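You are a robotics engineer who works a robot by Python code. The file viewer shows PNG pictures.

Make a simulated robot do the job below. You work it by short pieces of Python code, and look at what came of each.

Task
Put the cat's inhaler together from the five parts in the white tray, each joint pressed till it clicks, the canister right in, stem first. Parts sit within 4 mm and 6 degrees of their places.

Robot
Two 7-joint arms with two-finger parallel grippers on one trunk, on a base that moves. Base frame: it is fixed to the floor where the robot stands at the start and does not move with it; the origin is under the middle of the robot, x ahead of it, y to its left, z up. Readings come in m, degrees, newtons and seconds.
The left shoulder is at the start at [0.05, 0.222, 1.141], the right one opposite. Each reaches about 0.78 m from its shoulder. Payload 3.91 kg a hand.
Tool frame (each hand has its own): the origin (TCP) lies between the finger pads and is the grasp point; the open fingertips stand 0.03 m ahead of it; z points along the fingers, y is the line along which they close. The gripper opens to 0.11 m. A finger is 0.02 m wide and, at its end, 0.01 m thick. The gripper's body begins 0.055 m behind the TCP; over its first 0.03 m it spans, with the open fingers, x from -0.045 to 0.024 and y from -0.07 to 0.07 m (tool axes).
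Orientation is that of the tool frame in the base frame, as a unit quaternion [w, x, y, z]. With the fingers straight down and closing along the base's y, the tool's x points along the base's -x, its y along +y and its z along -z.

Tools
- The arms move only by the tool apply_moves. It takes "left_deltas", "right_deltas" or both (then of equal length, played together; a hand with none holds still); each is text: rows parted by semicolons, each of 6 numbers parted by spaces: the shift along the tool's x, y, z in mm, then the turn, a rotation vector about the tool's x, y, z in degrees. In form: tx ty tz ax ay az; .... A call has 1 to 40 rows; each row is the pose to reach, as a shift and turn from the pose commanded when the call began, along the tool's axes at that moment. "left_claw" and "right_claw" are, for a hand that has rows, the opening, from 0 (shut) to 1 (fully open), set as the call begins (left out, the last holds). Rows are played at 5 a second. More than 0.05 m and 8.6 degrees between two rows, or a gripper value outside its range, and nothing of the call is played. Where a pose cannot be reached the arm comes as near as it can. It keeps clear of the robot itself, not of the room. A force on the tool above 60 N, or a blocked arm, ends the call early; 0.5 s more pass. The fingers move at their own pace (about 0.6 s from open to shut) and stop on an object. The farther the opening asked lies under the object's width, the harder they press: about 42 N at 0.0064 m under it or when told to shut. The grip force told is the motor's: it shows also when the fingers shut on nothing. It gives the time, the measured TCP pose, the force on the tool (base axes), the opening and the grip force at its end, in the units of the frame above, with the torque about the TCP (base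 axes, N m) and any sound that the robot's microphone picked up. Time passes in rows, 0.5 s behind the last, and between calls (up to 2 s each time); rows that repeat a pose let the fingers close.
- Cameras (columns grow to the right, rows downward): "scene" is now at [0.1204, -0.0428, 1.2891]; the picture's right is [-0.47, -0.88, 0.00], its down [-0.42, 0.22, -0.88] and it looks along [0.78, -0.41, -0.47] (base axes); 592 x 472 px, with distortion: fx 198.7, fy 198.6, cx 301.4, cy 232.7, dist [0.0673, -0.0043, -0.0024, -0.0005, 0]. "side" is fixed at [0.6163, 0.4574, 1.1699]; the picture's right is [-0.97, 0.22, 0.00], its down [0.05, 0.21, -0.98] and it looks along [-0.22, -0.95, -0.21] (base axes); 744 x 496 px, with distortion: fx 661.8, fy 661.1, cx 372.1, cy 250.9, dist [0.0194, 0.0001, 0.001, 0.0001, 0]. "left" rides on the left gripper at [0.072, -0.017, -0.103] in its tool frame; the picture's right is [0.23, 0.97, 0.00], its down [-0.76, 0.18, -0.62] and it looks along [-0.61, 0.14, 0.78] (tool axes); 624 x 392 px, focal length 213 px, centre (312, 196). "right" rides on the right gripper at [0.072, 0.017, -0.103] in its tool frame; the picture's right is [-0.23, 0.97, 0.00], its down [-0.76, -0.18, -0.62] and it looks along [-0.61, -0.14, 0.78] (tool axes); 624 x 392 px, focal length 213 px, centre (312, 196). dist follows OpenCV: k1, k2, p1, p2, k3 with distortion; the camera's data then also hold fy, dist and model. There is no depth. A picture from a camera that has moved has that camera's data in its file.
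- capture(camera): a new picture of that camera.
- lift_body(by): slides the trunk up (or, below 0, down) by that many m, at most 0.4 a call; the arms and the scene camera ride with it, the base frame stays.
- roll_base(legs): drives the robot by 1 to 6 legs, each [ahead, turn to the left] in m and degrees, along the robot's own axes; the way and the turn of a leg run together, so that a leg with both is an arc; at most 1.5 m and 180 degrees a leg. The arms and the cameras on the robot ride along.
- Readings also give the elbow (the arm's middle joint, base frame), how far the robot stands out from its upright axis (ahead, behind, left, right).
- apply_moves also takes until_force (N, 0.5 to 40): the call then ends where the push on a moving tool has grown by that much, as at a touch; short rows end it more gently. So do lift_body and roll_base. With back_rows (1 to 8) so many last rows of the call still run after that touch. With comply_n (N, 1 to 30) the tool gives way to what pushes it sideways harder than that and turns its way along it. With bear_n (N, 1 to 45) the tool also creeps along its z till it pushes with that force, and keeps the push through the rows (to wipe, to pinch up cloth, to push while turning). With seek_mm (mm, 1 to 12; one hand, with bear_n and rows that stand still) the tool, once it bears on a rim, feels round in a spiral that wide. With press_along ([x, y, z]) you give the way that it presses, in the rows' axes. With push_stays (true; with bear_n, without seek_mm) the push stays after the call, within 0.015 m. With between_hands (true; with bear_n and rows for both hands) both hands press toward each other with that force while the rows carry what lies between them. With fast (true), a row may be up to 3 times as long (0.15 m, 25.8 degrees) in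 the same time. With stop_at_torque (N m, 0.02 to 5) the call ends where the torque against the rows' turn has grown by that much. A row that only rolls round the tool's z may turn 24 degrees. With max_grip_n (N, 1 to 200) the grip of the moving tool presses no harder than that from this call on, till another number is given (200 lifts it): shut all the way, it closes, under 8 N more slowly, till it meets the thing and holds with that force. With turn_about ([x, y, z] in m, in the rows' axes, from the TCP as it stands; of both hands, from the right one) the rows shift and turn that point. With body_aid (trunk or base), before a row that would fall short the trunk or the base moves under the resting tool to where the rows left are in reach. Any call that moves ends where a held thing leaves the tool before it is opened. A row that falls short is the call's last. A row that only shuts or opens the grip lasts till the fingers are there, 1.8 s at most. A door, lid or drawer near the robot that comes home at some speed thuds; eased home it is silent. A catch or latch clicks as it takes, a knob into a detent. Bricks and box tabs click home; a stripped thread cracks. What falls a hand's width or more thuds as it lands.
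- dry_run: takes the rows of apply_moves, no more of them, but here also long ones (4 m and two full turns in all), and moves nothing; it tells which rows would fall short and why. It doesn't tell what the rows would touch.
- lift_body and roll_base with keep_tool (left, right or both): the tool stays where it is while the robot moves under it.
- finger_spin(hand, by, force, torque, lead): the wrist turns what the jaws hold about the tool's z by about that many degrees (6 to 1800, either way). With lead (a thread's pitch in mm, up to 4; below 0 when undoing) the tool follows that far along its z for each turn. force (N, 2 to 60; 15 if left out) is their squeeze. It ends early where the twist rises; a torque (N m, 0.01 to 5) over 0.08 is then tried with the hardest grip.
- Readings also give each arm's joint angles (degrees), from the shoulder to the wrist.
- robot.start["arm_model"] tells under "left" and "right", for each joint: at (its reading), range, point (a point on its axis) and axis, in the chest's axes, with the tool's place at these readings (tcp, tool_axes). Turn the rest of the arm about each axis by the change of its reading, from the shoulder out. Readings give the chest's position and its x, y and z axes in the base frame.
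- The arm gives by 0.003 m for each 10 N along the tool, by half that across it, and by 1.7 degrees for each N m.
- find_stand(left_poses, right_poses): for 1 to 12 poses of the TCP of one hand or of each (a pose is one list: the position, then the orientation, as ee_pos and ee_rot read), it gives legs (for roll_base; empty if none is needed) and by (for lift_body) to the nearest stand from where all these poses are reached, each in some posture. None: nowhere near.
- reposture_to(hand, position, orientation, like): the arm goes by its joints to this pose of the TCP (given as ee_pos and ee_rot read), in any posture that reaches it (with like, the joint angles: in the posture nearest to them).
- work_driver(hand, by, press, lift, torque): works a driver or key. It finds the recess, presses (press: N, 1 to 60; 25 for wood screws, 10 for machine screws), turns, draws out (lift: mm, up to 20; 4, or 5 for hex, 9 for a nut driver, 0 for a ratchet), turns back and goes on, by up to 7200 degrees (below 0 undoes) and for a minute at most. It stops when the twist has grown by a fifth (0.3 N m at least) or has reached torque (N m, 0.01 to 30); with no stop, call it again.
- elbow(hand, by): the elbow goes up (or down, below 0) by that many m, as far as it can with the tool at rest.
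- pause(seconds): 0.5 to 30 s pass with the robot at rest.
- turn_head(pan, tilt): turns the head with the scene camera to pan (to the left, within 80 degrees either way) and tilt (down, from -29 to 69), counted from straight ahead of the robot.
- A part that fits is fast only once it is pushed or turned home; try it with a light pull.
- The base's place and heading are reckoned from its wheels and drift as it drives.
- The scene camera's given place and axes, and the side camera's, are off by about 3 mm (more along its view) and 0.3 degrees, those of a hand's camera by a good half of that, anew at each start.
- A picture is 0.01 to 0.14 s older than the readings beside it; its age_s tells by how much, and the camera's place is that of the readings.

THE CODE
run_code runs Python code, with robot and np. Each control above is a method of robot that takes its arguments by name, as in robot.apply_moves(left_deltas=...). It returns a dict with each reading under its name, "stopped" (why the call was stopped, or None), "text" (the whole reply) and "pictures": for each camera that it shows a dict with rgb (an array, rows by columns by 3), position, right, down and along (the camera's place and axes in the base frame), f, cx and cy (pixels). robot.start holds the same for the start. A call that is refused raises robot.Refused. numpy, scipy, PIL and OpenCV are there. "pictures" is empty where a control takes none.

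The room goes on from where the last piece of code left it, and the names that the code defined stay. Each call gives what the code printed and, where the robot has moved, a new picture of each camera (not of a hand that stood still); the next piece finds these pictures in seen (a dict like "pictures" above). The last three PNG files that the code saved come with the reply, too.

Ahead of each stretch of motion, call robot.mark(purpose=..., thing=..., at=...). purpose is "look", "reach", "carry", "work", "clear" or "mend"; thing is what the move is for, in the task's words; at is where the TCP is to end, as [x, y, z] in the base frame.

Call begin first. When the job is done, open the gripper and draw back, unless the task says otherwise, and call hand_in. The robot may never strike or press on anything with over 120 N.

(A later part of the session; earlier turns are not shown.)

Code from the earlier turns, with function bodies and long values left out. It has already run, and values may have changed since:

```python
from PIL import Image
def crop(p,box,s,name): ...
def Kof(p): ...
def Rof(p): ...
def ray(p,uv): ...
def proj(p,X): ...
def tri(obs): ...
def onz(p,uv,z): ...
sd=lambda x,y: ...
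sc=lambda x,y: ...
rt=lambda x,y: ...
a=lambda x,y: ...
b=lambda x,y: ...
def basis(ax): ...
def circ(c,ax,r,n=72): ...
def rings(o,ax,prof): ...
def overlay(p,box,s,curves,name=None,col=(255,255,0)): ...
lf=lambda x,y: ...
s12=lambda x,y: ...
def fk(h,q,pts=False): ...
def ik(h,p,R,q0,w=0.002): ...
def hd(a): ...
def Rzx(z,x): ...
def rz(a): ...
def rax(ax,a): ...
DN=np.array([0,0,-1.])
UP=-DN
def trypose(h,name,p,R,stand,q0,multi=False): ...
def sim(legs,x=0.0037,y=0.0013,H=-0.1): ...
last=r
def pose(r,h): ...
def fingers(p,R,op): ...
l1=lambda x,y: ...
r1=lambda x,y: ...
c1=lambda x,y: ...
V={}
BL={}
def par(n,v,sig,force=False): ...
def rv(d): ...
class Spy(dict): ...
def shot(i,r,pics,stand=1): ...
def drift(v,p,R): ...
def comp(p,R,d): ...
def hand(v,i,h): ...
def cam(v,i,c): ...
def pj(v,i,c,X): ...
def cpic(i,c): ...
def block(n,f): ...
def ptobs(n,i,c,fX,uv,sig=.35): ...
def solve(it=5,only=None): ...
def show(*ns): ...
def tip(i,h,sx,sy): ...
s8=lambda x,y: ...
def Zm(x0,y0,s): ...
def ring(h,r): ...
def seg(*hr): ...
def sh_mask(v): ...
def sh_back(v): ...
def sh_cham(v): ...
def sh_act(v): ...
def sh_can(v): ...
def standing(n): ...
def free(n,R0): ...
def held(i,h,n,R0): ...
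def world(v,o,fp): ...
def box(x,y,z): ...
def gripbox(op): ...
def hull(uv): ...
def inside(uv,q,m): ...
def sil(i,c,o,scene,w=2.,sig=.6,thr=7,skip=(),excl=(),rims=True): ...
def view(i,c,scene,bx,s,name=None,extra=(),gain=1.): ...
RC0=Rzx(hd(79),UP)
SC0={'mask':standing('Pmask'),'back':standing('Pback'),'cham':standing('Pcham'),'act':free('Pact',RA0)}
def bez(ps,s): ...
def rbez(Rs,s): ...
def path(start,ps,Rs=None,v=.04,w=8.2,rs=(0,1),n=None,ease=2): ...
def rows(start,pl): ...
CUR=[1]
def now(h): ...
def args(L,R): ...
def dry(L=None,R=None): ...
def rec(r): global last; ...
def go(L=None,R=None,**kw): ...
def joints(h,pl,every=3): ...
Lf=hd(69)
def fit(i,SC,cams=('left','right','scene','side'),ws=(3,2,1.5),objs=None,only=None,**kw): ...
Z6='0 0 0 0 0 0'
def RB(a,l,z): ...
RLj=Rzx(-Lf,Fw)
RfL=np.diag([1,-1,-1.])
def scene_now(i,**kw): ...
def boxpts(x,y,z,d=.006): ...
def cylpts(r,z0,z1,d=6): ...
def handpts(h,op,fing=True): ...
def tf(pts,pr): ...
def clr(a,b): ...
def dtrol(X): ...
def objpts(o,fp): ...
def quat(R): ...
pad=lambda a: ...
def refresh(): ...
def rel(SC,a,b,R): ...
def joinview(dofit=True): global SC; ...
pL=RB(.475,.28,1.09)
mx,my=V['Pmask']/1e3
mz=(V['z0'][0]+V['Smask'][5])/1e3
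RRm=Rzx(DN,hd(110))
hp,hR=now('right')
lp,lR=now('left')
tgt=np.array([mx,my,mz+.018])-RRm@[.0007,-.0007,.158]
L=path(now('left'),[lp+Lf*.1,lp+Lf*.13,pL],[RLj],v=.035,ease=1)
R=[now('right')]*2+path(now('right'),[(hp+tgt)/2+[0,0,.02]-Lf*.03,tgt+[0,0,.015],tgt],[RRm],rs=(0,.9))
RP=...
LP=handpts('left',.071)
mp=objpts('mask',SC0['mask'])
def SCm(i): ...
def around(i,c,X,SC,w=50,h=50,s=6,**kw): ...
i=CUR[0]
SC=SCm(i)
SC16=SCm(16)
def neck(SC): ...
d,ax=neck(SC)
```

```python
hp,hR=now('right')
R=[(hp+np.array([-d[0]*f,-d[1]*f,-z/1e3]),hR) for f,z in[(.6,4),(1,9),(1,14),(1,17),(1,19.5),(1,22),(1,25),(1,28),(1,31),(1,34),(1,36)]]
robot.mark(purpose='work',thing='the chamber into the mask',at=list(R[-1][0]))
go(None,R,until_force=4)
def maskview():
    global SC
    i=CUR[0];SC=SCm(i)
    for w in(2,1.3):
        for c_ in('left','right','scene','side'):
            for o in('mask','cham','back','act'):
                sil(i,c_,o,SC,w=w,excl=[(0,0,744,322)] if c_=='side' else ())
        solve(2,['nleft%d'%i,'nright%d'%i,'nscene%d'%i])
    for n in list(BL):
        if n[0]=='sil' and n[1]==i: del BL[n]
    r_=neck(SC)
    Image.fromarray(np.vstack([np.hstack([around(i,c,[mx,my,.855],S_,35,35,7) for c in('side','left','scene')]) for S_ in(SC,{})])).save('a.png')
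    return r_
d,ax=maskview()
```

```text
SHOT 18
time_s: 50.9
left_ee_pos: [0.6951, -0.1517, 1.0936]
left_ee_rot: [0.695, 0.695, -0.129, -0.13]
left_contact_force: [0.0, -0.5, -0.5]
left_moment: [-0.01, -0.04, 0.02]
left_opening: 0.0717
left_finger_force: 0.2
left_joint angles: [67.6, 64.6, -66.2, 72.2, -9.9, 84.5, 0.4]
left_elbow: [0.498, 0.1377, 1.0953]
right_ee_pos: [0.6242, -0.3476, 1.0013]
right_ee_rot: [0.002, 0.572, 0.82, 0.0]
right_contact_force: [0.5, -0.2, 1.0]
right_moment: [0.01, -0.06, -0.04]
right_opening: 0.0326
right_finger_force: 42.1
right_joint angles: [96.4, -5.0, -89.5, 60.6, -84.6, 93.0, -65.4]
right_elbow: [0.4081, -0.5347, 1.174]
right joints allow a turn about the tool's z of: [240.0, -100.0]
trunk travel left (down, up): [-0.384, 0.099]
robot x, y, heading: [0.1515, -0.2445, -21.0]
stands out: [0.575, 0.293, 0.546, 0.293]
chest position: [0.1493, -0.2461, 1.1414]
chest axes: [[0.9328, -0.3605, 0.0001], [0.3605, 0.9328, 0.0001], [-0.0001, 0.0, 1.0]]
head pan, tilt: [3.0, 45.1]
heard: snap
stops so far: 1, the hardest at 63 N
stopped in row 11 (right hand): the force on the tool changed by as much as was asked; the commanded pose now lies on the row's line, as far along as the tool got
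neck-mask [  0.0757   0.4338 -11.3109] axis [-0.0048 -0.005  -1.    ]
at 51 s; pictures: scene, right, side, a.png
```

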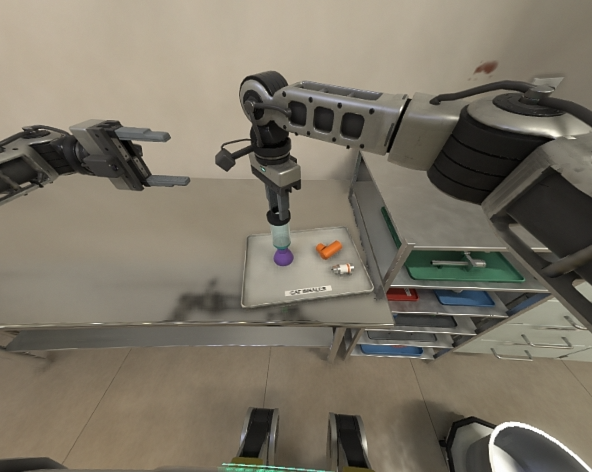

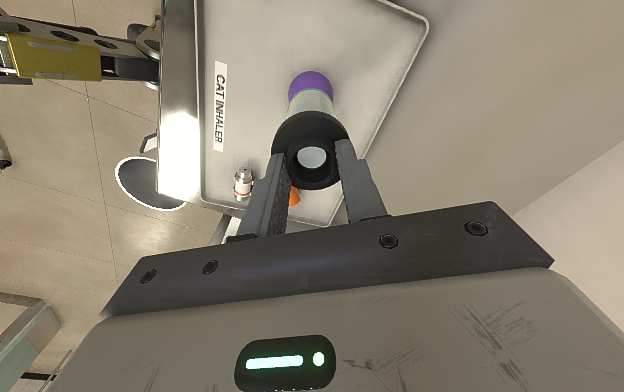

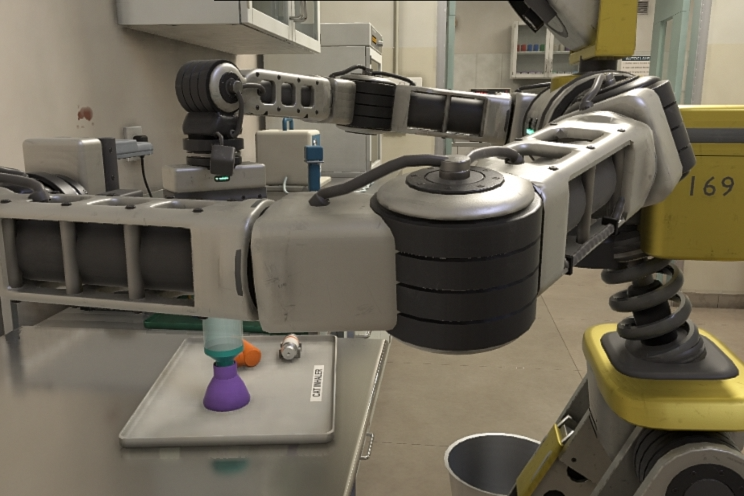

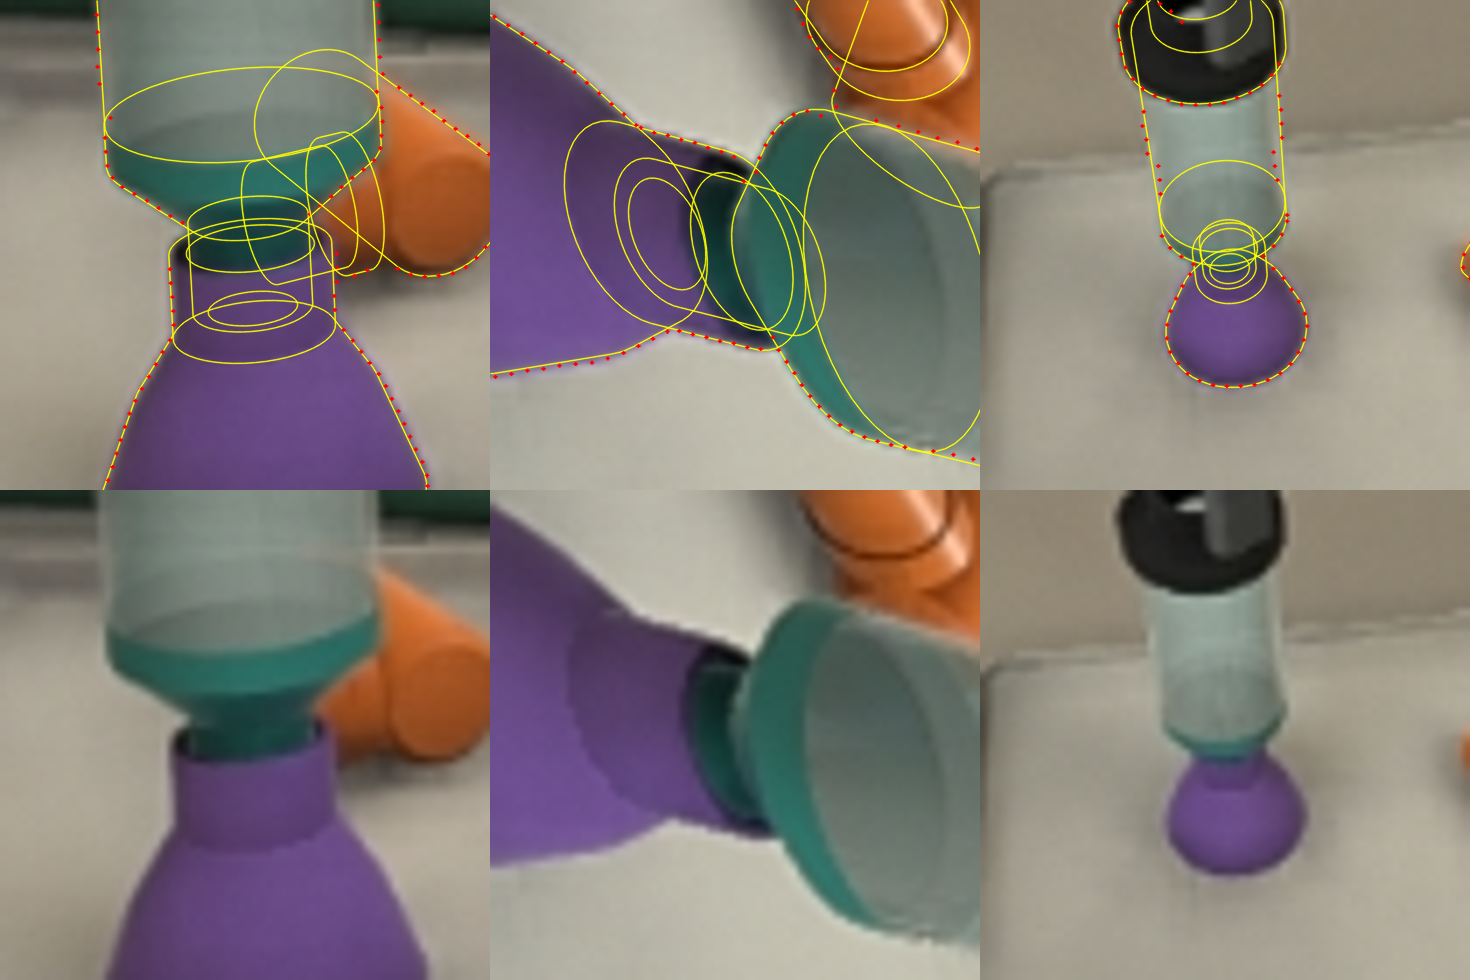

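```python
m0=np.array([mx,my,mz])
view(5,'left',{},(385,25,460,105),14,'b.png',extra=[circ(m0-[0,0,dd/1e3],UP,rr/1e3) for dd,rr in((0,11.2),(12,11.2),(12,8))],gain=1.8)
rec(robot.apply_moves(right_deltas='0 0 1.5 0 0 0; 0 0 3 0 0 0; 0 0 4.5 0 0 0'))
d,ax=maskview()
```

```text
SHOT 19
time_s: 51.8
left_ee_pos: [0.6935, -0.1503, 1.094]
left_ee_rot: [0.694, 0.696, -0.129, -0.13]
left_contact_force: [-0.1, 0.4, -0.3]
left_moment: [-0.02, -0.01, -0.04]
left_opening: 0.0717
left_finger_force: 0.1
left_joint angles: [67.6, 64.6, -66.2, 72.2, -9.9, 84.5, 0.3]
left_elbow: [0.498, 0.1377, 1.0953]
right_ee_pos: [0.6244, -0.3481, 1.0011]
right_ee_rot: [0.001, 0.573, 0.82, 0.001]
right_contact_force: [-1.7, -0.8, 6.8]
right_moment: [0.08, 0.1, 0.02]
right_opening: 0.0326
right_finger_force: 42.0
right_joint angles: [96.3, -5.0, -89.5, 60.3, -84.5, 93.0, -65.7]
right_elbow: [0.4093, -0.5358, 1.1743]
right joints allow a turn about the tool's z of: [240.0, -100.0]
trunk travel left (down, up): [-0.384, 0.099]
robot x, y, heading: [0.1515, -0.2445, -21.0]
stands out: [0.575, 0.293, 0.546, 0.293]
chest position: [0.1483, -0.2461, 1.1425]
chest axes: [[0.9328, -0.3605, 0.0008], [0.3605, 0.9328, 0.0002], [-0.0008, 0.0001, 1.0]]
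head pan, tilt: [3.0, 45.1]
stops so far: 1, the hardest at 63 N
neck-mask [  0.1649   0.2779 -11.551 ] axis [-0.0039 -0.0023 -1.    ]
at 52 s; pictures: scene, side, b.png, a.png
```

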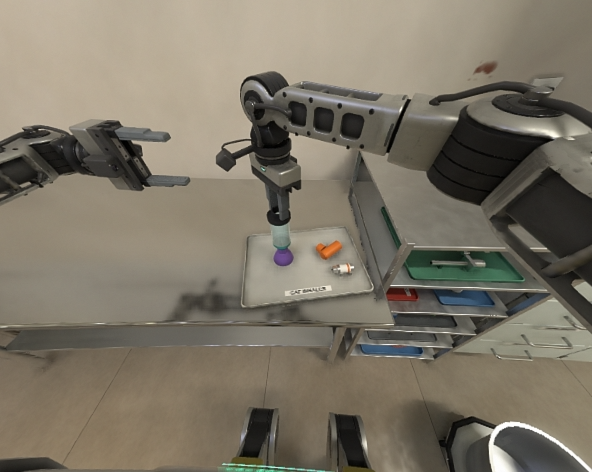

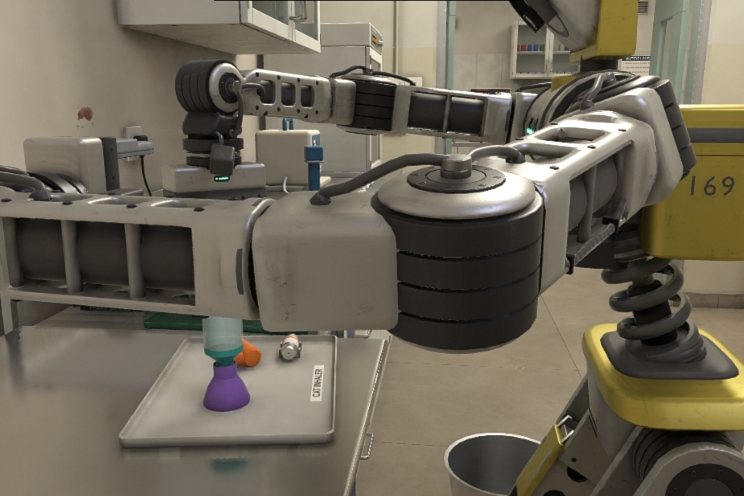

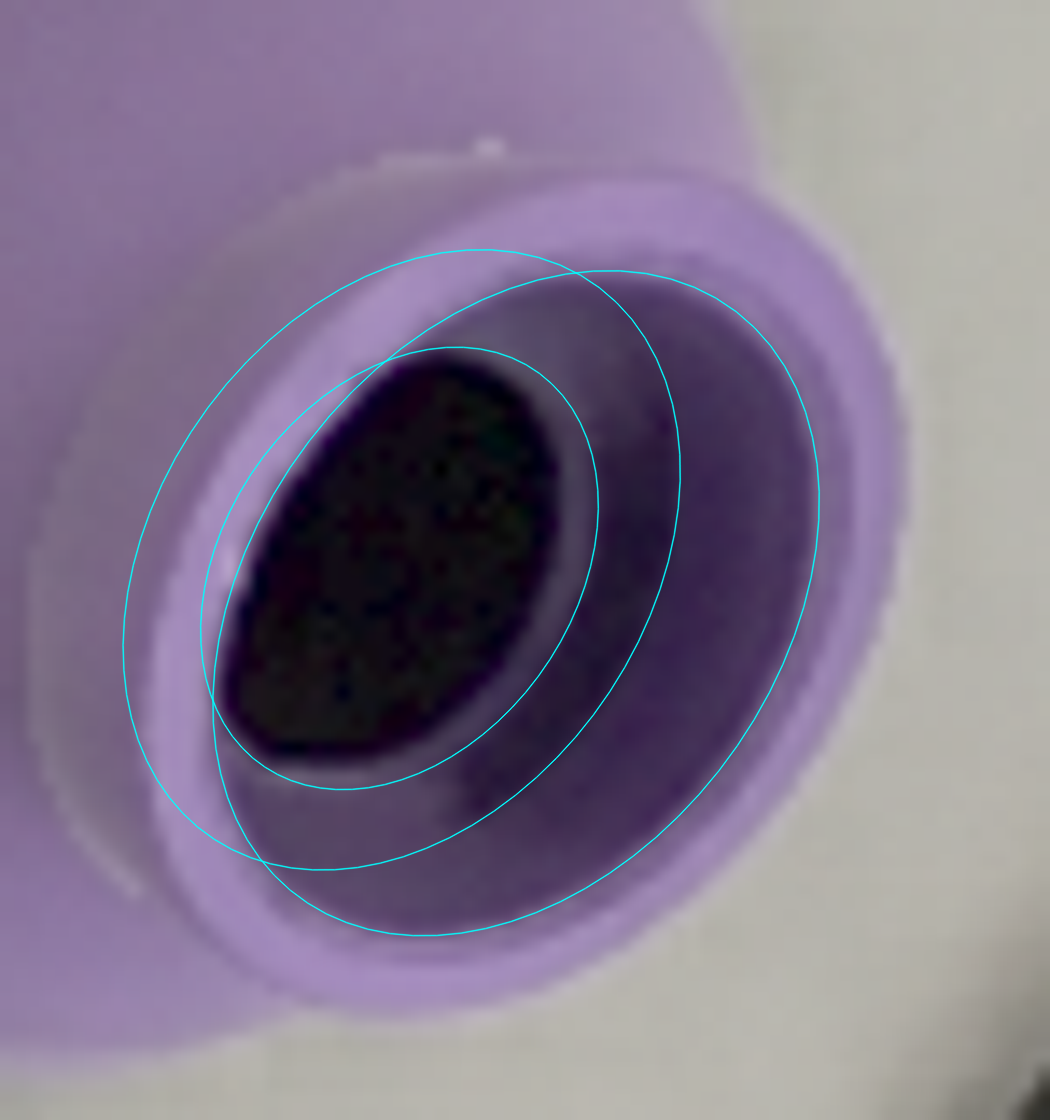

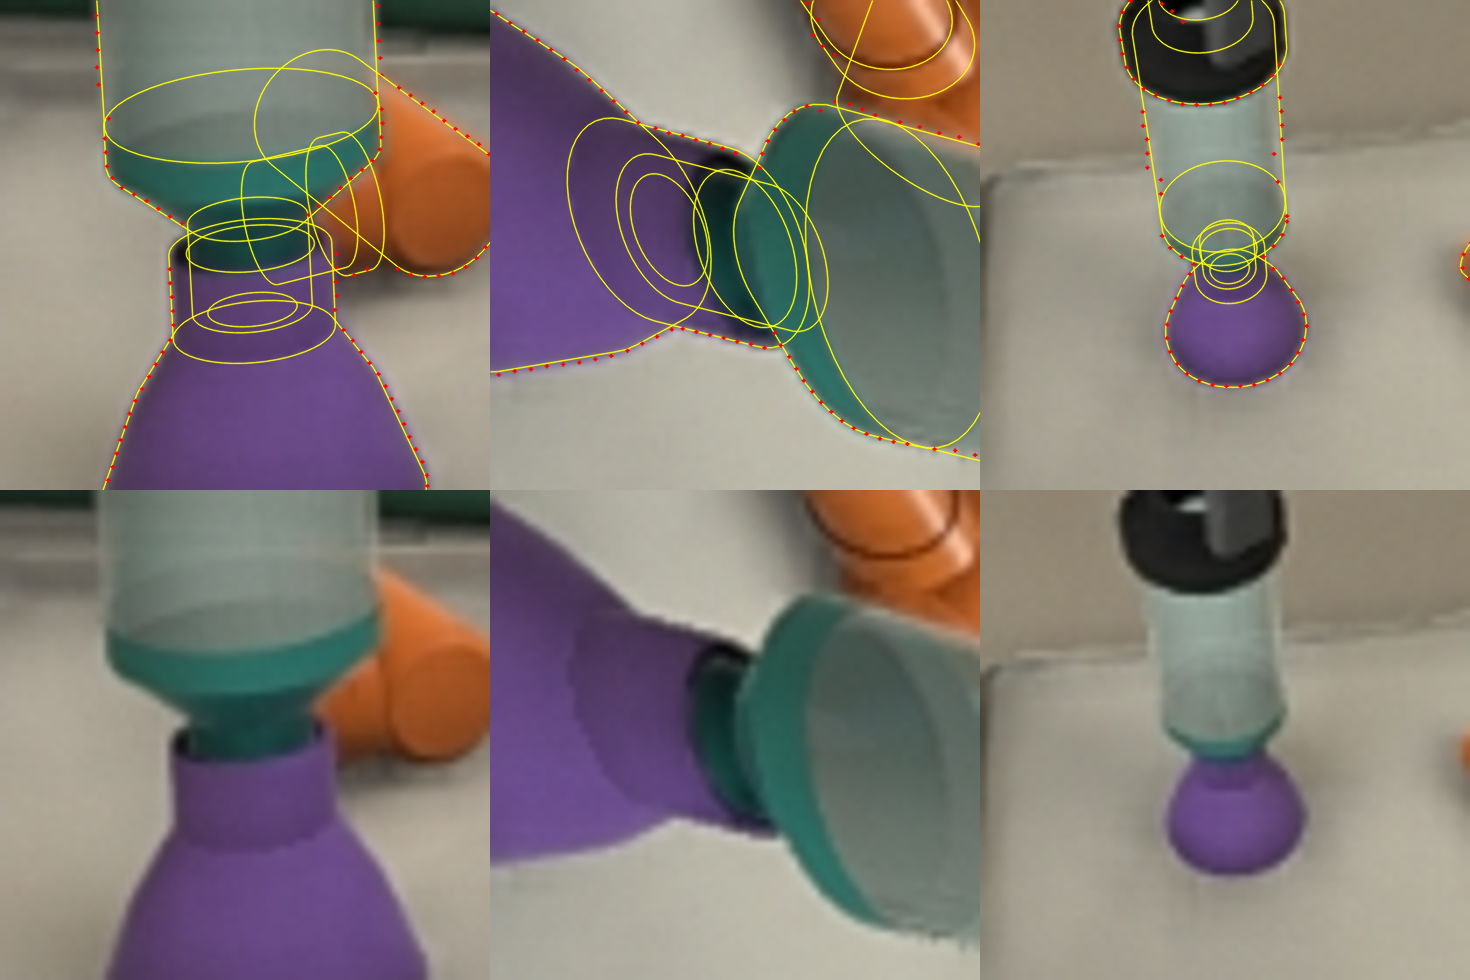

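```python
show('Pact','Sact')
pa,Ra=SC0['act'](V);b_=Ra[:,2].copy();b_[2]=0;b_/=np.linalg.norm(b_)
pg=pa+b_*.029;pg[2]=V['z0'][0]/1e3+.033;RAg=Rzx(DN,-b_)
def stackpts(xy):
    z=V['z0'][0]/1e3;zc=z+.0513-.0116+.1242
    return np.vstack([objpts('mask',(np.r_[xy,z],np.eye(3))),objpts('cham',(np.r_[xy,zc],RfL)),objpts('back',(np.r_[xy,zc-.0097],np.eye(3)))])
HP=handpts('right',.05)
for xy in([mx,my],[.625,-.305],[.61,-.30]):
    print(xy,clr(tf(HP,(pg,RAg)),stackpts(xy)),dtrol(tf(HP,(pg,RAg))))
par('Scan',[11.5,9,35],2,True);par('Pcan',[521.5,-519,820,0,0,0],[20,20,20,10,1,.1],True)
SCc=dict(can=free('Pcan',RC0))
cc=[.527,-.49,.82]
Image.fromarray(np.vstack([np.hstack([around(i,c,cc,{},w,w,480/2/w) for i,c,w in cs]) for cs in([(8,'right',24),(18,'right',24),(17,'right',24)],[(1,'left',24),(12,'left',30),(1,'side',20)])])).save('a.png')
for i,c in[(8,'right'),(18,'right'),(17,'right'),(1,'left'),(12,'left'),(1,'side')]: print(i,c,pj(V,i,c,cc)[0].astype(int))
```

```text
Pact [ 592.   -468.09  818.61   -1.08   -0.15   -1.37] +- [0.26 0.43 0.25 0.28 0.21 0.64]
Sact [14.36 14.05 49.64 14.4  17.55 12.7  32.25 -0.74] +- [0.08 0.43 0.48 0.19 0.43 0.18 0.22 1.04]
[np.float64(0.6237198590861255), np.float64(-0.3473605119320641)] 0.016552512646310222 0.090060001710693
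[0.625, -0.305] 0.05492014354057303 0.090060001710693
[0.61, -0.3] 0.05805581582943367 0.090060001710693
8 right [312 176]
18 right [240 184]
17 right [245 173]
1 left [250 134]
12 left [130  13]
1 side [290 344]
at 52 s; pictures: a.png
```

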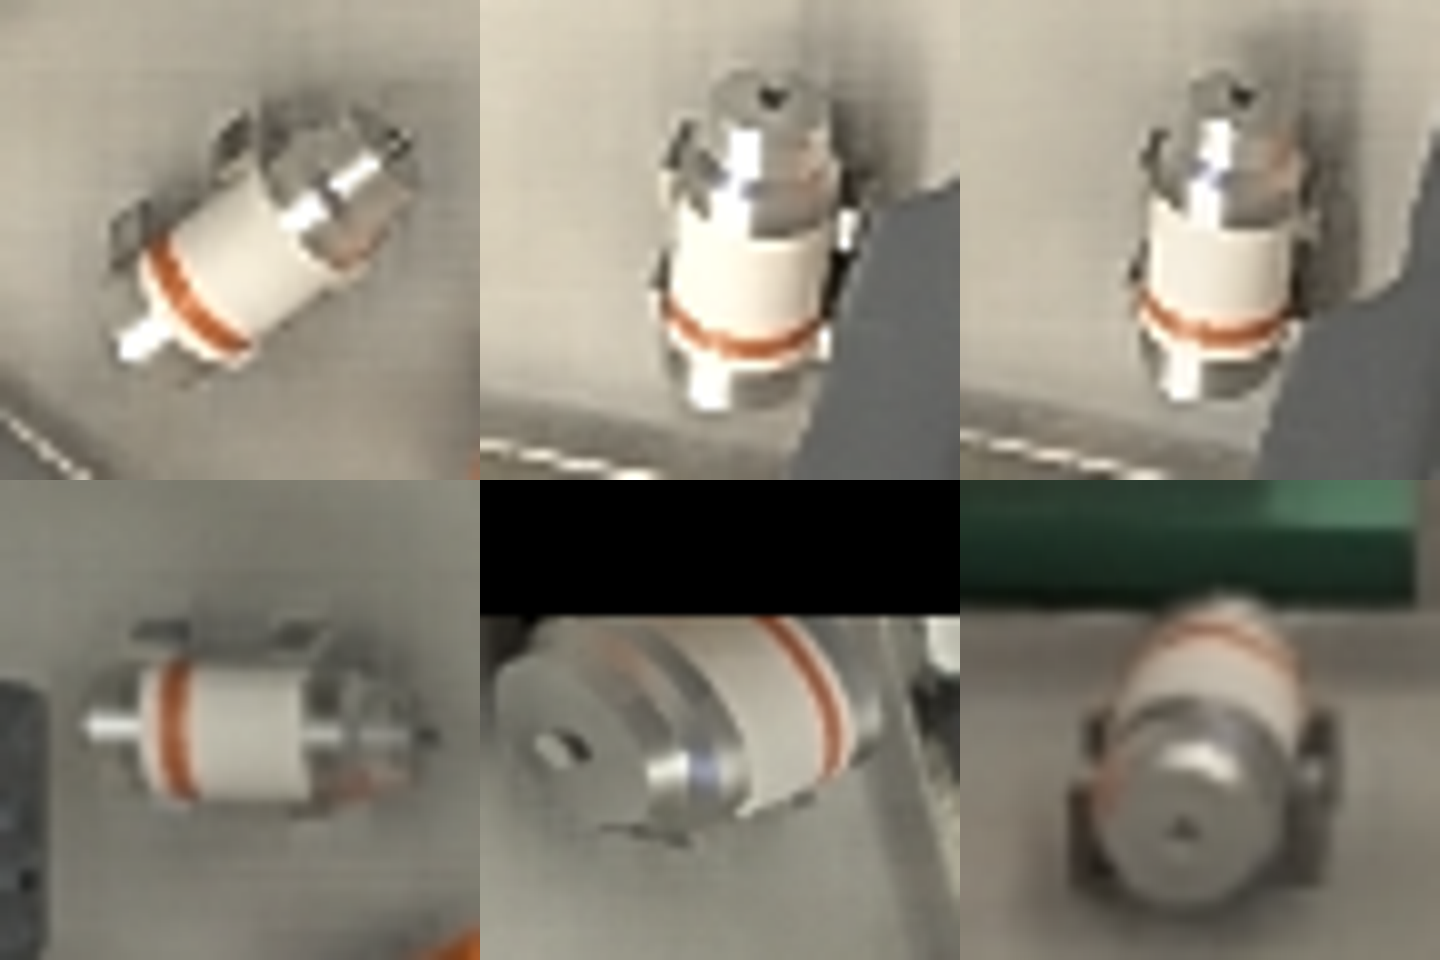

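```python
hp,hR=now('right');dxy=np.array([.625-mx,-.305-my,0])
R=path((hp,hR),[hp+[0,0,.04],hp+dxy+[0,0,.035],hp+dxy+[0,0,.012]],v=.016,ease=1)
robot.mark(purpose='carry',thing='the chamber with mask and back piece',at=list(hp+dxy))
t=robot.dry_run(**args(None,R))['text'];print(t)
if t.startswith('every'):
    go(None,R)
    def stk(fc):
        def fm(v):
            p,R=fc(v);return p+R@[0,0,(v['Scham'][6]+v['Smask'][5]-v['dep'][0])/1e3],R@RfL
        def fb(v):
            p,R=fc(v);return p+R@[0,0,v['dep'][1]/1e3],R@RfL
        return dict(cham=fc,mask=fm,back=fb)
    par('dep',[11.7,9.8],1)
    i=CUR[0];SC=scene_now(i,**stk(held(i,'right','Hcham2',np.eye(3))))
    print(SC['mask'](V))
    Image.fromarray(np.hstack([around(i,c,[.625,-.305,.86],SC,50,60,7) for c in('side','left')])).save('a.png')
```

```text
every row is in reach
SHOT 20
time_s: 53.4
left_ee_pos: [0.6939, -0.152, 1.0931]
left_ee_rot: [0.695, 0.695, -0.129, -0.13]
left_contact_force: [-0.3, -0.5, -0.6]
left_moment: [-0.02, -0.01, -0.01]
left_opening: 0.0717
left_finger_force: 0.1
left_joint angles: [67.6, 64.6, -66.2, 72.2, -9.9, 84.5, 0.4]
left_elbow: [0.498, 0.1377, 1.0953]
right_ee_pos: [0.6269, -0.3034, 1.0083]
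right_ee_rot: [0.001, 0.573, 0.82, -0.001]
right_contact_force: [0.0, 0.2, -0.8]
right_moment: [-0.04, -0.01, 0.03]
right_opening: 0.0326
right_finger_force: 42.0
right_joint angles: [97.3, -12.7, -89.1, 53.7, -84.0, 93.7, -64.6]
right_elbow: [0.4124, -0.4924, 1.1781]
right joints allow a turn about the tool's z of: [240.0, -100.0]
trunk travel left (down, up): [-0.384, 0.099]
robot x, y, heading: [0.1515, -0.2445, -21.0]
stands out: [0.575, 0.293, 0.546, 0.293]
chest position: [0.1506, -0.2454, 1.1422]
chest axes: [[0.9328, -0.3605, 0.0], [0.3605, 0.9328, -0.0001], [0.0001, 0.0, 1.0]]
head pan, tilt: [3.0, 45.1]
stops so far: 1, the hardest at 63 N
(array([ 0.6253, -0.3035,  0.8114]), array([[-0.3434, -0.9392,  0.0062],
       [ 0.9392, -0.3434,  0.006 ],
       [-0.0035,  0.0079,  1.    ]]))
at 53 s; pictures: scene, right, side, a.png
```

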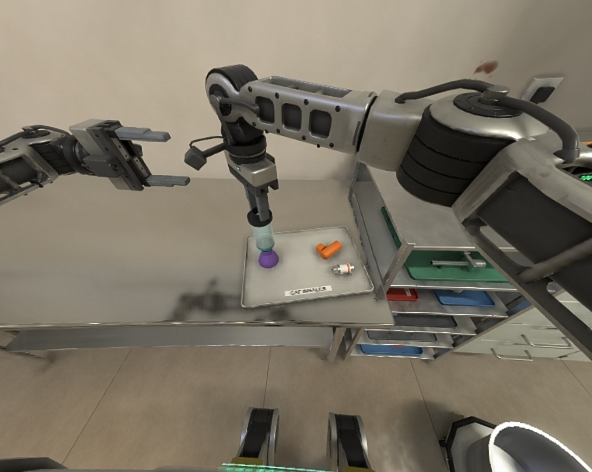

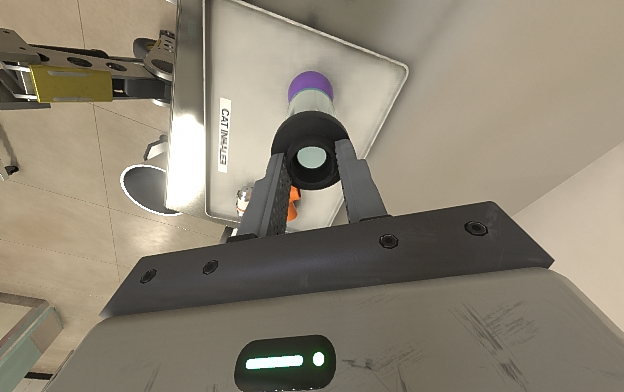

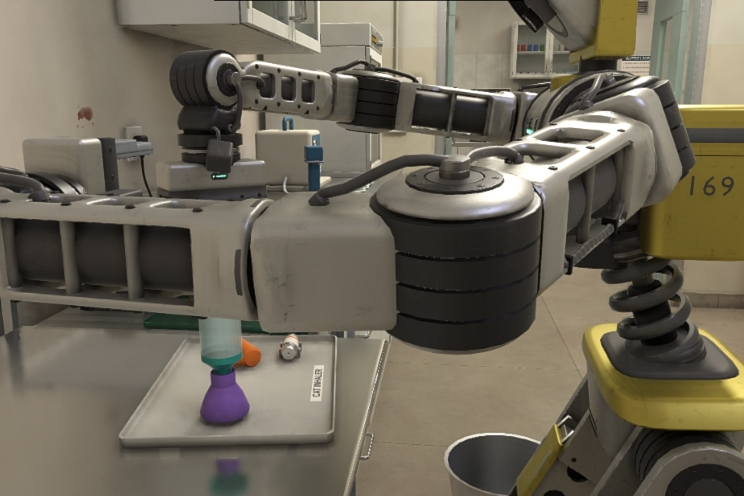

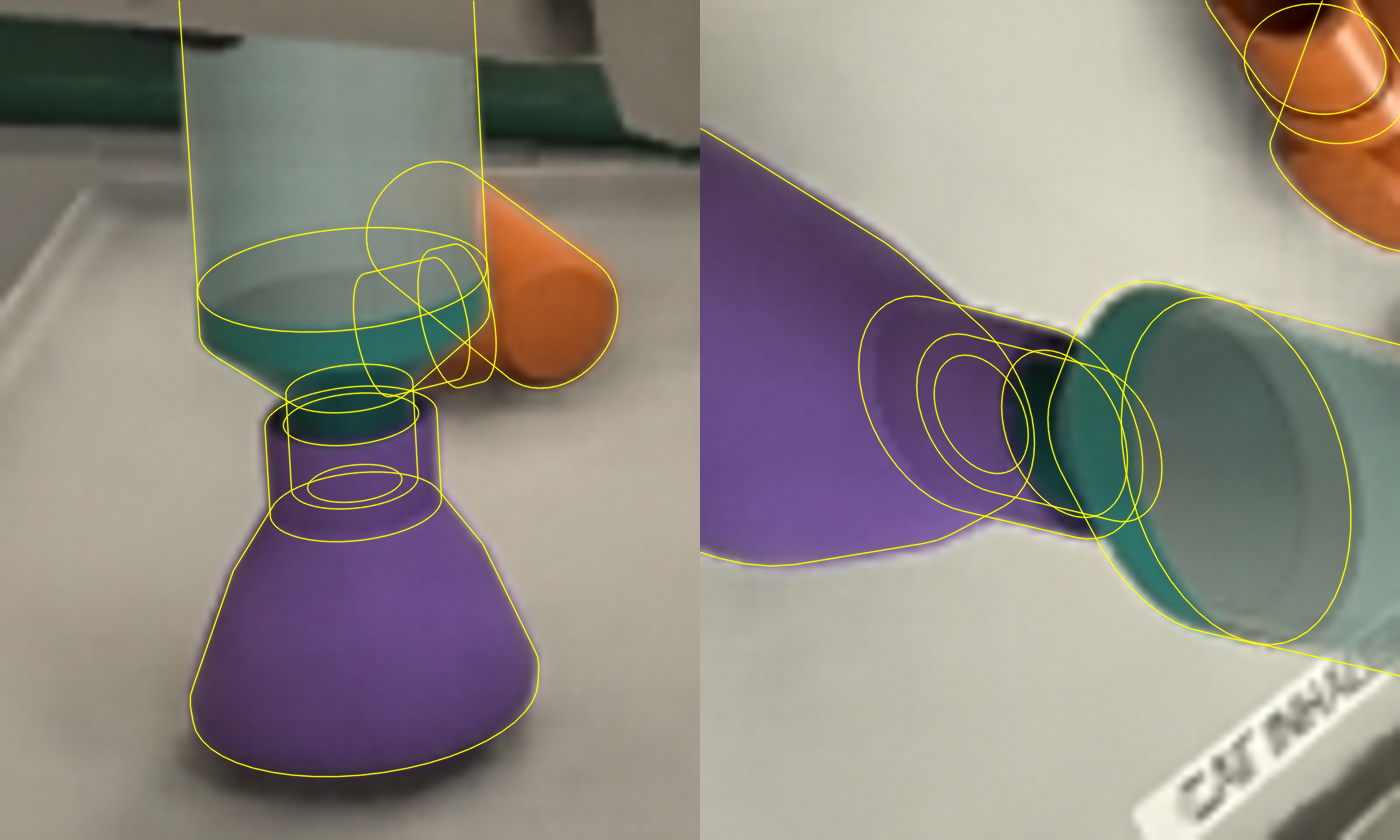

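```python
rec(robot.apply_moves(right_deltas='0 0 3.5 0 0 0; 0 0 6 0 0 0; 0 0 7.5 0 0 0; 0 0 8.5 0 0 0',until_force=3))
print(stk(held(CUR[0],'right','Hcham2',np.eye(3)))['mask'](V)[0])
if last['right_ee_pos'][2]<1.0025:
    robot.mark(purpose='clear',thing='the back piece',at=list(now('right')[0]+[0,0,.03]))
    rec(robot.apply_moves(right_deltas=Z6,right_claw=.5))
    hp,hR=now('right');STK=stackpts([.6255,-.3035])
    R=path((hp,hR),[hp+[0,0,.06],np.r_[pg[:2],1.06],np.r_[pg[:2],.97],pg+[0,0,.045]],[RAg],v=.04)
    HP=handpts('right',.055);print(np.array([clr(tf(HP,x),STK) for x in R]));dry(None,R);joints('right',R)
```

```text
SHOT 21
time_s: 55.0
left_ee_pos: [0.6938, -0.152, 1.093]
left_ee_rot: [0.695, 0.695, -0.129, -0.13]
left_contact_force: [-0.7, -0.1, 0.1]
left_moment: [0.0, 0.0, 0.0]
left_opening: 0.0717
left_finger_force: 0.0
left_joint angles: [67.6, 64.6, -66.2, 72.2, -9.9, 84.5, 0.4]
left_elbow: [0.498, 0.1377, 1.0953]
right_ee_pos: [0.6264, -0.3042, 1.0018]
right_ee_rot: [0.001, 0.572, 0.82, -0.001]
right_contact_force: [0.4, -0.3, 0.2]
right_moment: [0.02, 0.0, 0.01]
right_opening: 0.0326
right_finger_force: 41.8
right_joint angles: [96.6, -12.5, -89.5, 54.1, -84.4, 93.0, -64.5]
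right_elbow: [0.4134, -0.4951, 1.1732]
right joints allow a turn about the tool's z of: [240.0, -100.0]
trunk travel left (down, up): [-0.384, 0.099]
robot x, y, heading: [0.1515, -0.2445, -21.0]
stands out: [0.575, 0.293, 0.546, 0.293]
chest position: [0.1506, -0.2454, 1.1422]
chest axes: [[0.9328, -0.3605, 0.0], [0.3605, 0.9328, 0.0], [0.0, 0.0, 1.0]]
head pan, tilt: [3.0, 45.1]
stops so far: 1, the hardest at 63 N
stopped in row 4 (right hand): the force on the tool changed by as much as was asked; the commanded pose now lies on the row's line, as far along as the tool got
[ 0.6257 -0.3045  0.8047]
SHOT 22
time_s: 55.5
left_ee_pos: [0.6938, -0.152, 1.0931]
left_ee_rot: [0.695, 0.695, -0.129, -0.13]
left_contact_force: [0.5, -0.6, 0.9]
left_mean force: [0.28, -0.41, -0.04]
left_moment: [-0.03, 0.01, -0.01]
left_opening: 0.0717
left_finger_force: 0.0
left_joint angles: [67.6, 64.6, -66.2, 72.2, -9.9, 84.5, 0.4]
left_elbow: [0.498, 0.1377, 1.0953]
right_ee_pos: [0.6264, -0.3043, 1.0017]
right_ee_rot: [0.001, 0.573, 0.82, -0.001]
right_contact_force: [0.6, 0.3, -0.2]
right_mean force: [-0.24, -0.49, 0.02]
right_moment: [-0.05, 0.01, -0.04]
right_opening: 0.0543
right_finger_force: 0.1
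right_joint angles: [96.6, -12.4, -89.5, 54.1, -84.4, 93.0, -64.4]
right_elbow: [0.4134, -0.4951, 1.1732]
right joints allow a turn about the tool's z of: [240.0, -100.0]
trunk travel left (down, up): [-0.384, 0.099]
robot x, y, heading: [0.1515, -0.2445, -21.0]
stands out: [0.575, 0.293, 0.546, 0.293]
chest position: [0.1506, -0.2454, 1.1422]
chest axes: [[0.9328, -0.3605, 0.0], [0.3605, 0.9328, 0.0], [0.0, 0.0, 1.0]]
head pan, tilt: [3.0, 45.1]
stops so far: 1, the hardest at 63 N
[0.0103 0.0177 0.0384 0.0619 0.0889 0.1124 0.0996 0.08   0.0654 0.0596]
0 10 every row is in reach
0 [ 0.626 -0.308  1.014] [ 98 -12 -89  55 -84  94 -64] 0.0 0.0 [ 0.41 -0.5   1.18]
3 [ 0.614 -0.404  1.035] [ 99   5 -88  68 -82  96 -68] 0.0 0.0 [ 0.39 -0.58  1.19]
6 [ 0.604 -0.487  0.96 ] [ 92  18 -92  76 -87  89 -75] 0.0 0.0 [ 0.36 -0.64  1.15]
9 [ 0.603 -0.495  0.882] [ 85  18 -96  74 -92  81 -77] 0.0 0.0 [ 0.36 -0.64  1.12]
at 56 s; pictures: scene, right, side
```

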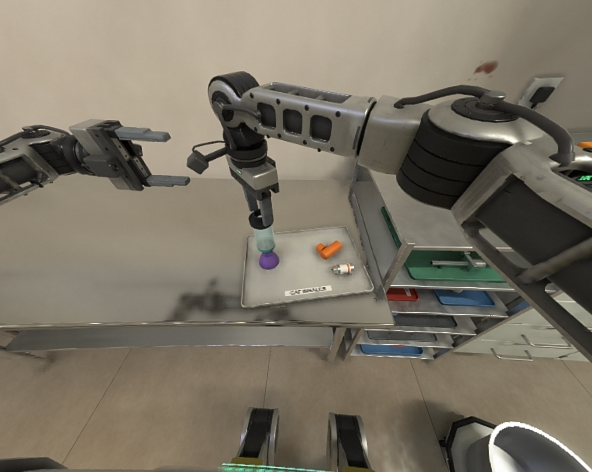

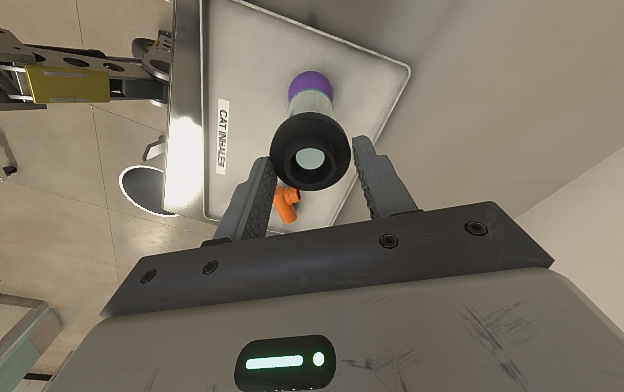

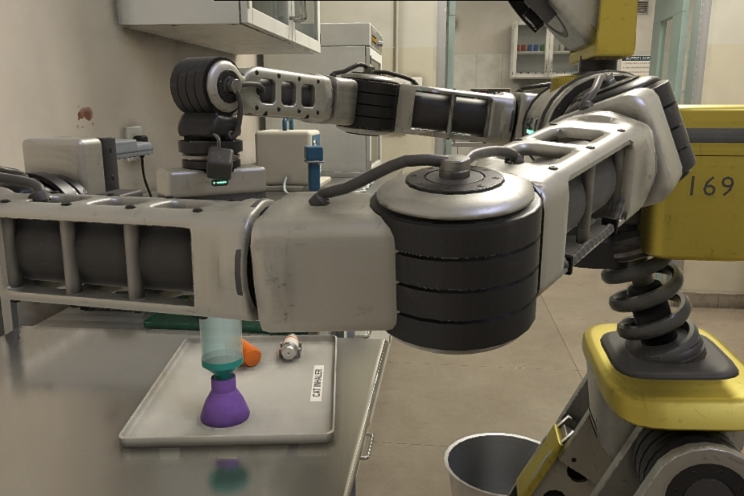

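```python
R=path((hp,hR),[hp+[0,0,.05],hp+[0,0,.06],np.r_[pg[:2],1.05],np.r_[pg[:2],.96],pg+[0,0,.042]],[RAg],v=.038)
robot.mark(purpose='reach',thing='the orange actuator',at=list(pg))
go(None,R)
par('Pstk',[625.7,-304.3,0,0],[5,5,.4,.4])
def stand_stk(n):
    def fc(v):
        R=rv([v[n][2],v[n][3],0]);return np.r_[v[n][:2],v['z0']]/1e3+R@[0,0,(v['Scham'][6]+v['Smask'][5]-v['dep'][0])/1e3],R@RfL
    return stk(fc)
i=CUR[0];SC=scene_now(i,**stand_stk('Pstk'))
view(i,'right',SC,(130,0,430,240),4.5,'a.png');view(i,'left',SC,(0,0,300,150),4,'b.png');
```

```text
SHOT 23
time_s: 58.2
left_ee_pos: [0.6939, -0.1519, 1.0931]
left_ee_rot: [0.695, 0.695, -0.129, -0.13]
left_contact_force: [-0.3, 0.2, 0.7]
left_moment: [0.0, -0.01, 0.03]
left_opening: 0.0717
left_finger_force: 0.0
left_joint angles: [67.6, 64.6, -66.2, 72.2, -9.9, 84.5, 0.4]
left_elbow: [0.498, 0.1377, 1.0953]
right_ee_pos: [0.6014, -0.4934, 0.8795]
right_ee_rot: [-0.001, 0.562, 0.827, 0.0]
right_contact_force: [0.5, 0.8, -0.1]
right_moment: [-0.04, 0.01, -0.03]
right_opening: 0.0543
right_finger_force: 0.2
right_joint angles: [84.2, 18.0, -95.0, 74.4, -93.3, 82.1, -76.0]
right_elbow: [0.3548, -0.6434, 1.1119]
right joints allow a turn about the tool's z of: [250.0, -90.0]
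trunk travel left (down, up): [-0.384, 0.099]
robot x, y, heading: [0.1515, -0.2445, -21.0]
stands out: [0.575, 0.293, 0.546, 0.36]
chest position: [0.1506, -0.2453, 1.1422]
chest axes: [[0.9328, -0.3605, 0.0], [0.3605, 0.9328, -0.0001], [0.0, 0.0001, 1.0]]
head pan, tilt: [3.0, 45.1]
stops so far: 1, the hardest at 63 N
at 58 s; pictures: scene, right, side, a.png, b.png
```

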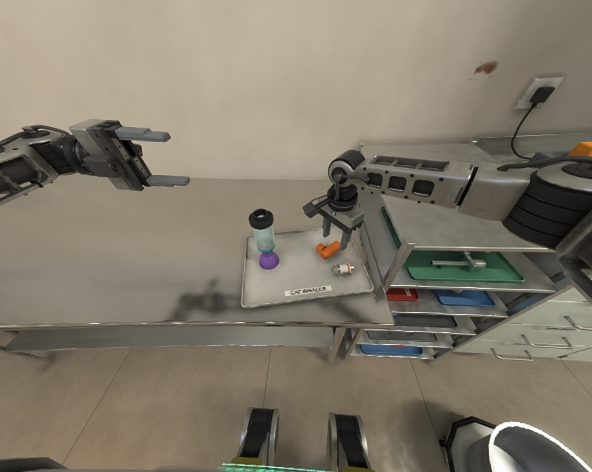

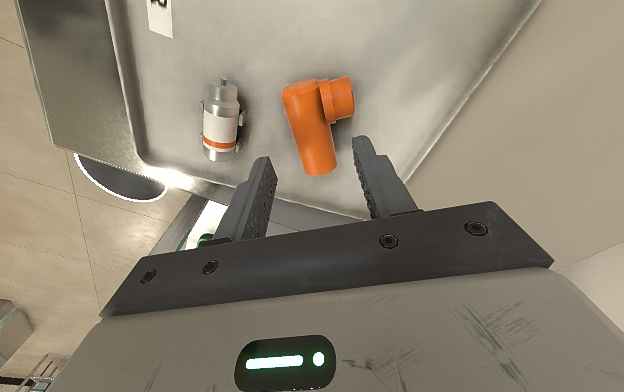

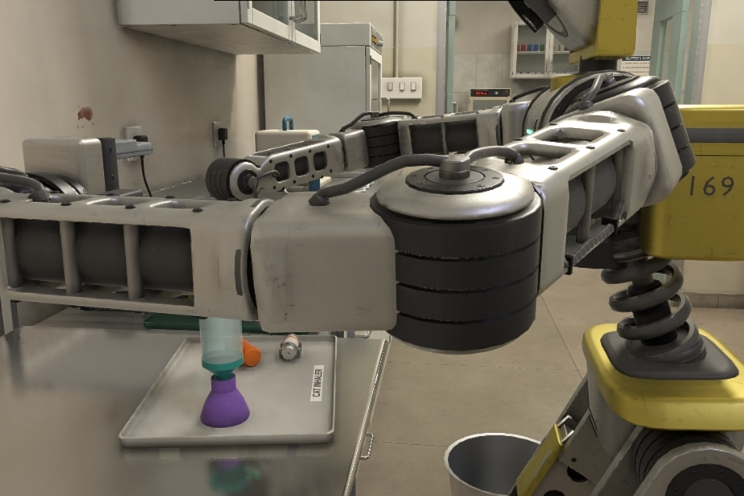

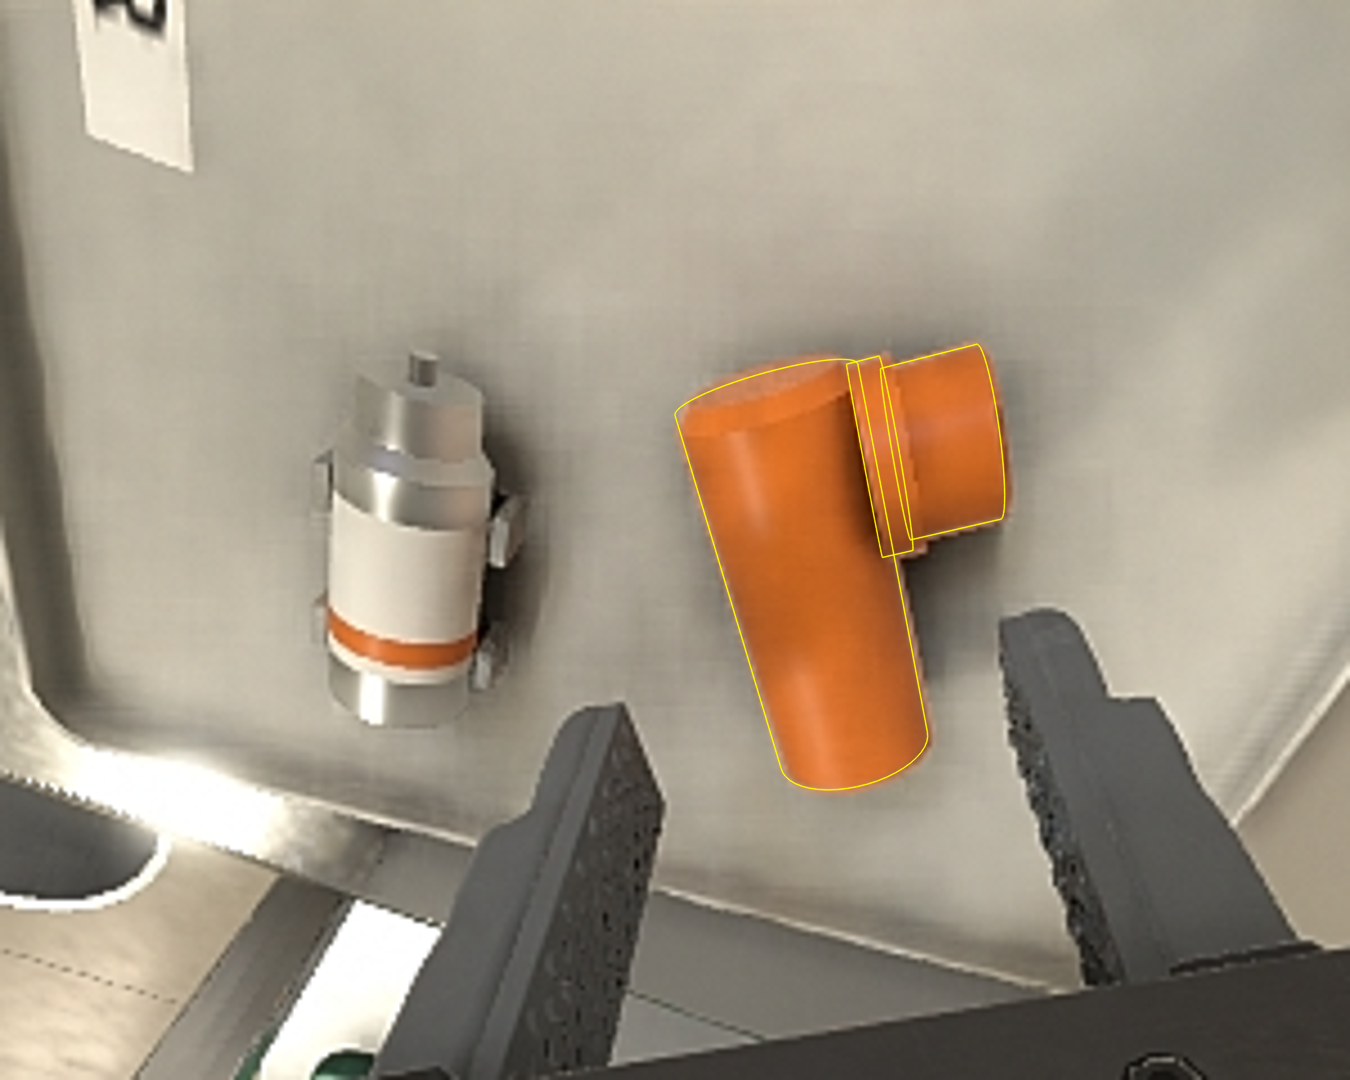

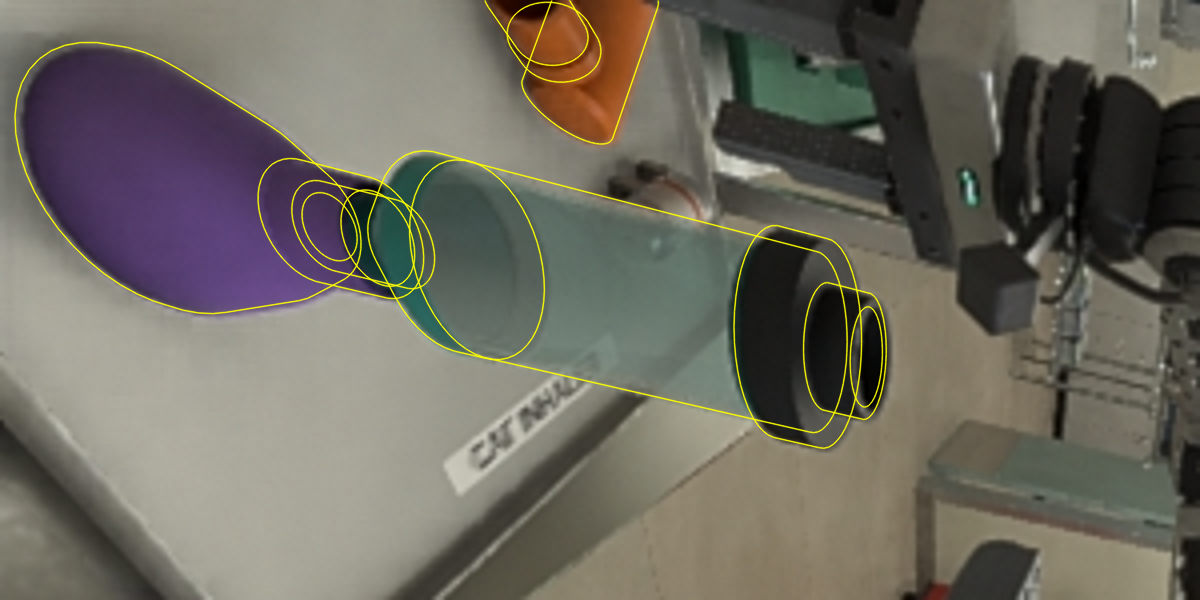

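```python
V['Sact'][4]=19
for w in(2,1.3):
    for i in(22,23):
        for c_ in('left','right','scene','side'):
            for o in('mask','cham','back','act'):
                if i==23 and c_=='right' and o!='act': continue
                if i==22 and c_!='right': continue
                sil(i,c_,o,SC,w=w,excl=[(0,0,744,322)] if c_=='side' else ())
    solve(2)
show('Pact','Sact','Pstk','dep','nright23')
pa,Ra=SC0['act'](V);print(Ra)
b_=Ra[:,2].copy();b_[2]=0;b_/=np.linalg.norm(b_)
pg=pa+b_*.029;pg[2]=V['z0'][0]/1e3+.034;RAg=Rzx(DN,-b_)
R=path(now('right'),[pg+[0,0,.03],pg+[0,0,.02],pg],[RAg],v=.005,ease=0,rs=(0,.5))
r=go(None,R,right_claw=.42,until_force=4)
hp,hR=now('right');print(hR.T@(pa-hp)*1e3)
if not r['stopped']:
    view(CUR[0],'right',SC,(200,50,430,240),5,'a.png');
```

```text
Pact [ 592.24 -468.18  818.72   -0.7     0.02   -1.99] +- [0.2  0.29 0.24 0.25 0.17 0.51]
Sact [14.43 14.22 49.71 14.61 18.03 12.93 32.17 -1.18] +- [0.06 0.27 0.31 0.14 0.31 0.1  0.14 0.6 ]
Pstk [ 625.54 -304.7    -0.12   -0.01] +- [0.17 0.21 0.07 0.06]
dep [11.47  9.75] +- [0.26 0.27]
nright23 [-0.01 -0.42  0.29  0.01 -0.01  0.01] +- [0.2  0.18 0.29 0.06 0.06 0.06]
[[ 0.9266  0.0276  0.375 ]
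 [ 0.3744  0.0243 -0.9269]
 [-0.0347  0.9993  0.0122]]
SHOT 24
time_s: 60.5
left_ee_pos: [0.6938, -0.152, 1.0931]
left_ee_rot: [0.695, 0.695, -0.129, -0.13]
left_contact_force: [-0.2, 0.0, -0.5]
left_moment: [-0.01, 0.0, -0.02]
left_opening: 0.0717
left_finger_force: 0.0
left_joint angles: [67.6, 64.6, -66.2, 72.2, -9.9, 84.5, 0.4]
left_elbow: [0.498, 0.1377, 1.0953]
right_ee_pos: [0.6044, -0.4971, 0.8379]
right_ee_rot: [-0.001, 0.562, 0.827, 0.0]
right_contact_force: [-0.1, 1.3, -0.3]
right_moment: [-0.03, 0.01, 0.02]
right_opening: 0.0466
right_finger_force: 0.0
right_joint angles: [80.3, 16.5, -96.6, 70.0, -95.5, 78.2, -78.2]
right_elbow: [0.3606, -0.6344, 1.0892]
right joints allow a turn about the tool's z of: [250.0, -90.0]
trunk travel left (down, up): [-0.384, 0.099]
robot x, y, heading: [0.1515, -0.2445, -21.0]
stands out: [0.575, 0.293, 0.546, 0.353]
chest position: [0.1506, -0.2454, 1.1422]
chest axes: [[0.9328, -0.3605, 0.0], [0.3605, 0.9328, 0.0], [0.0, 0.0, 1.0]]
head pan, tilt: [3.0, 45.1]
stops so far: 1, the hardest at 63 N
[31.4663 -0.3145 20.1916]
at 60 s; pictures: scene, right, side, a.png
```

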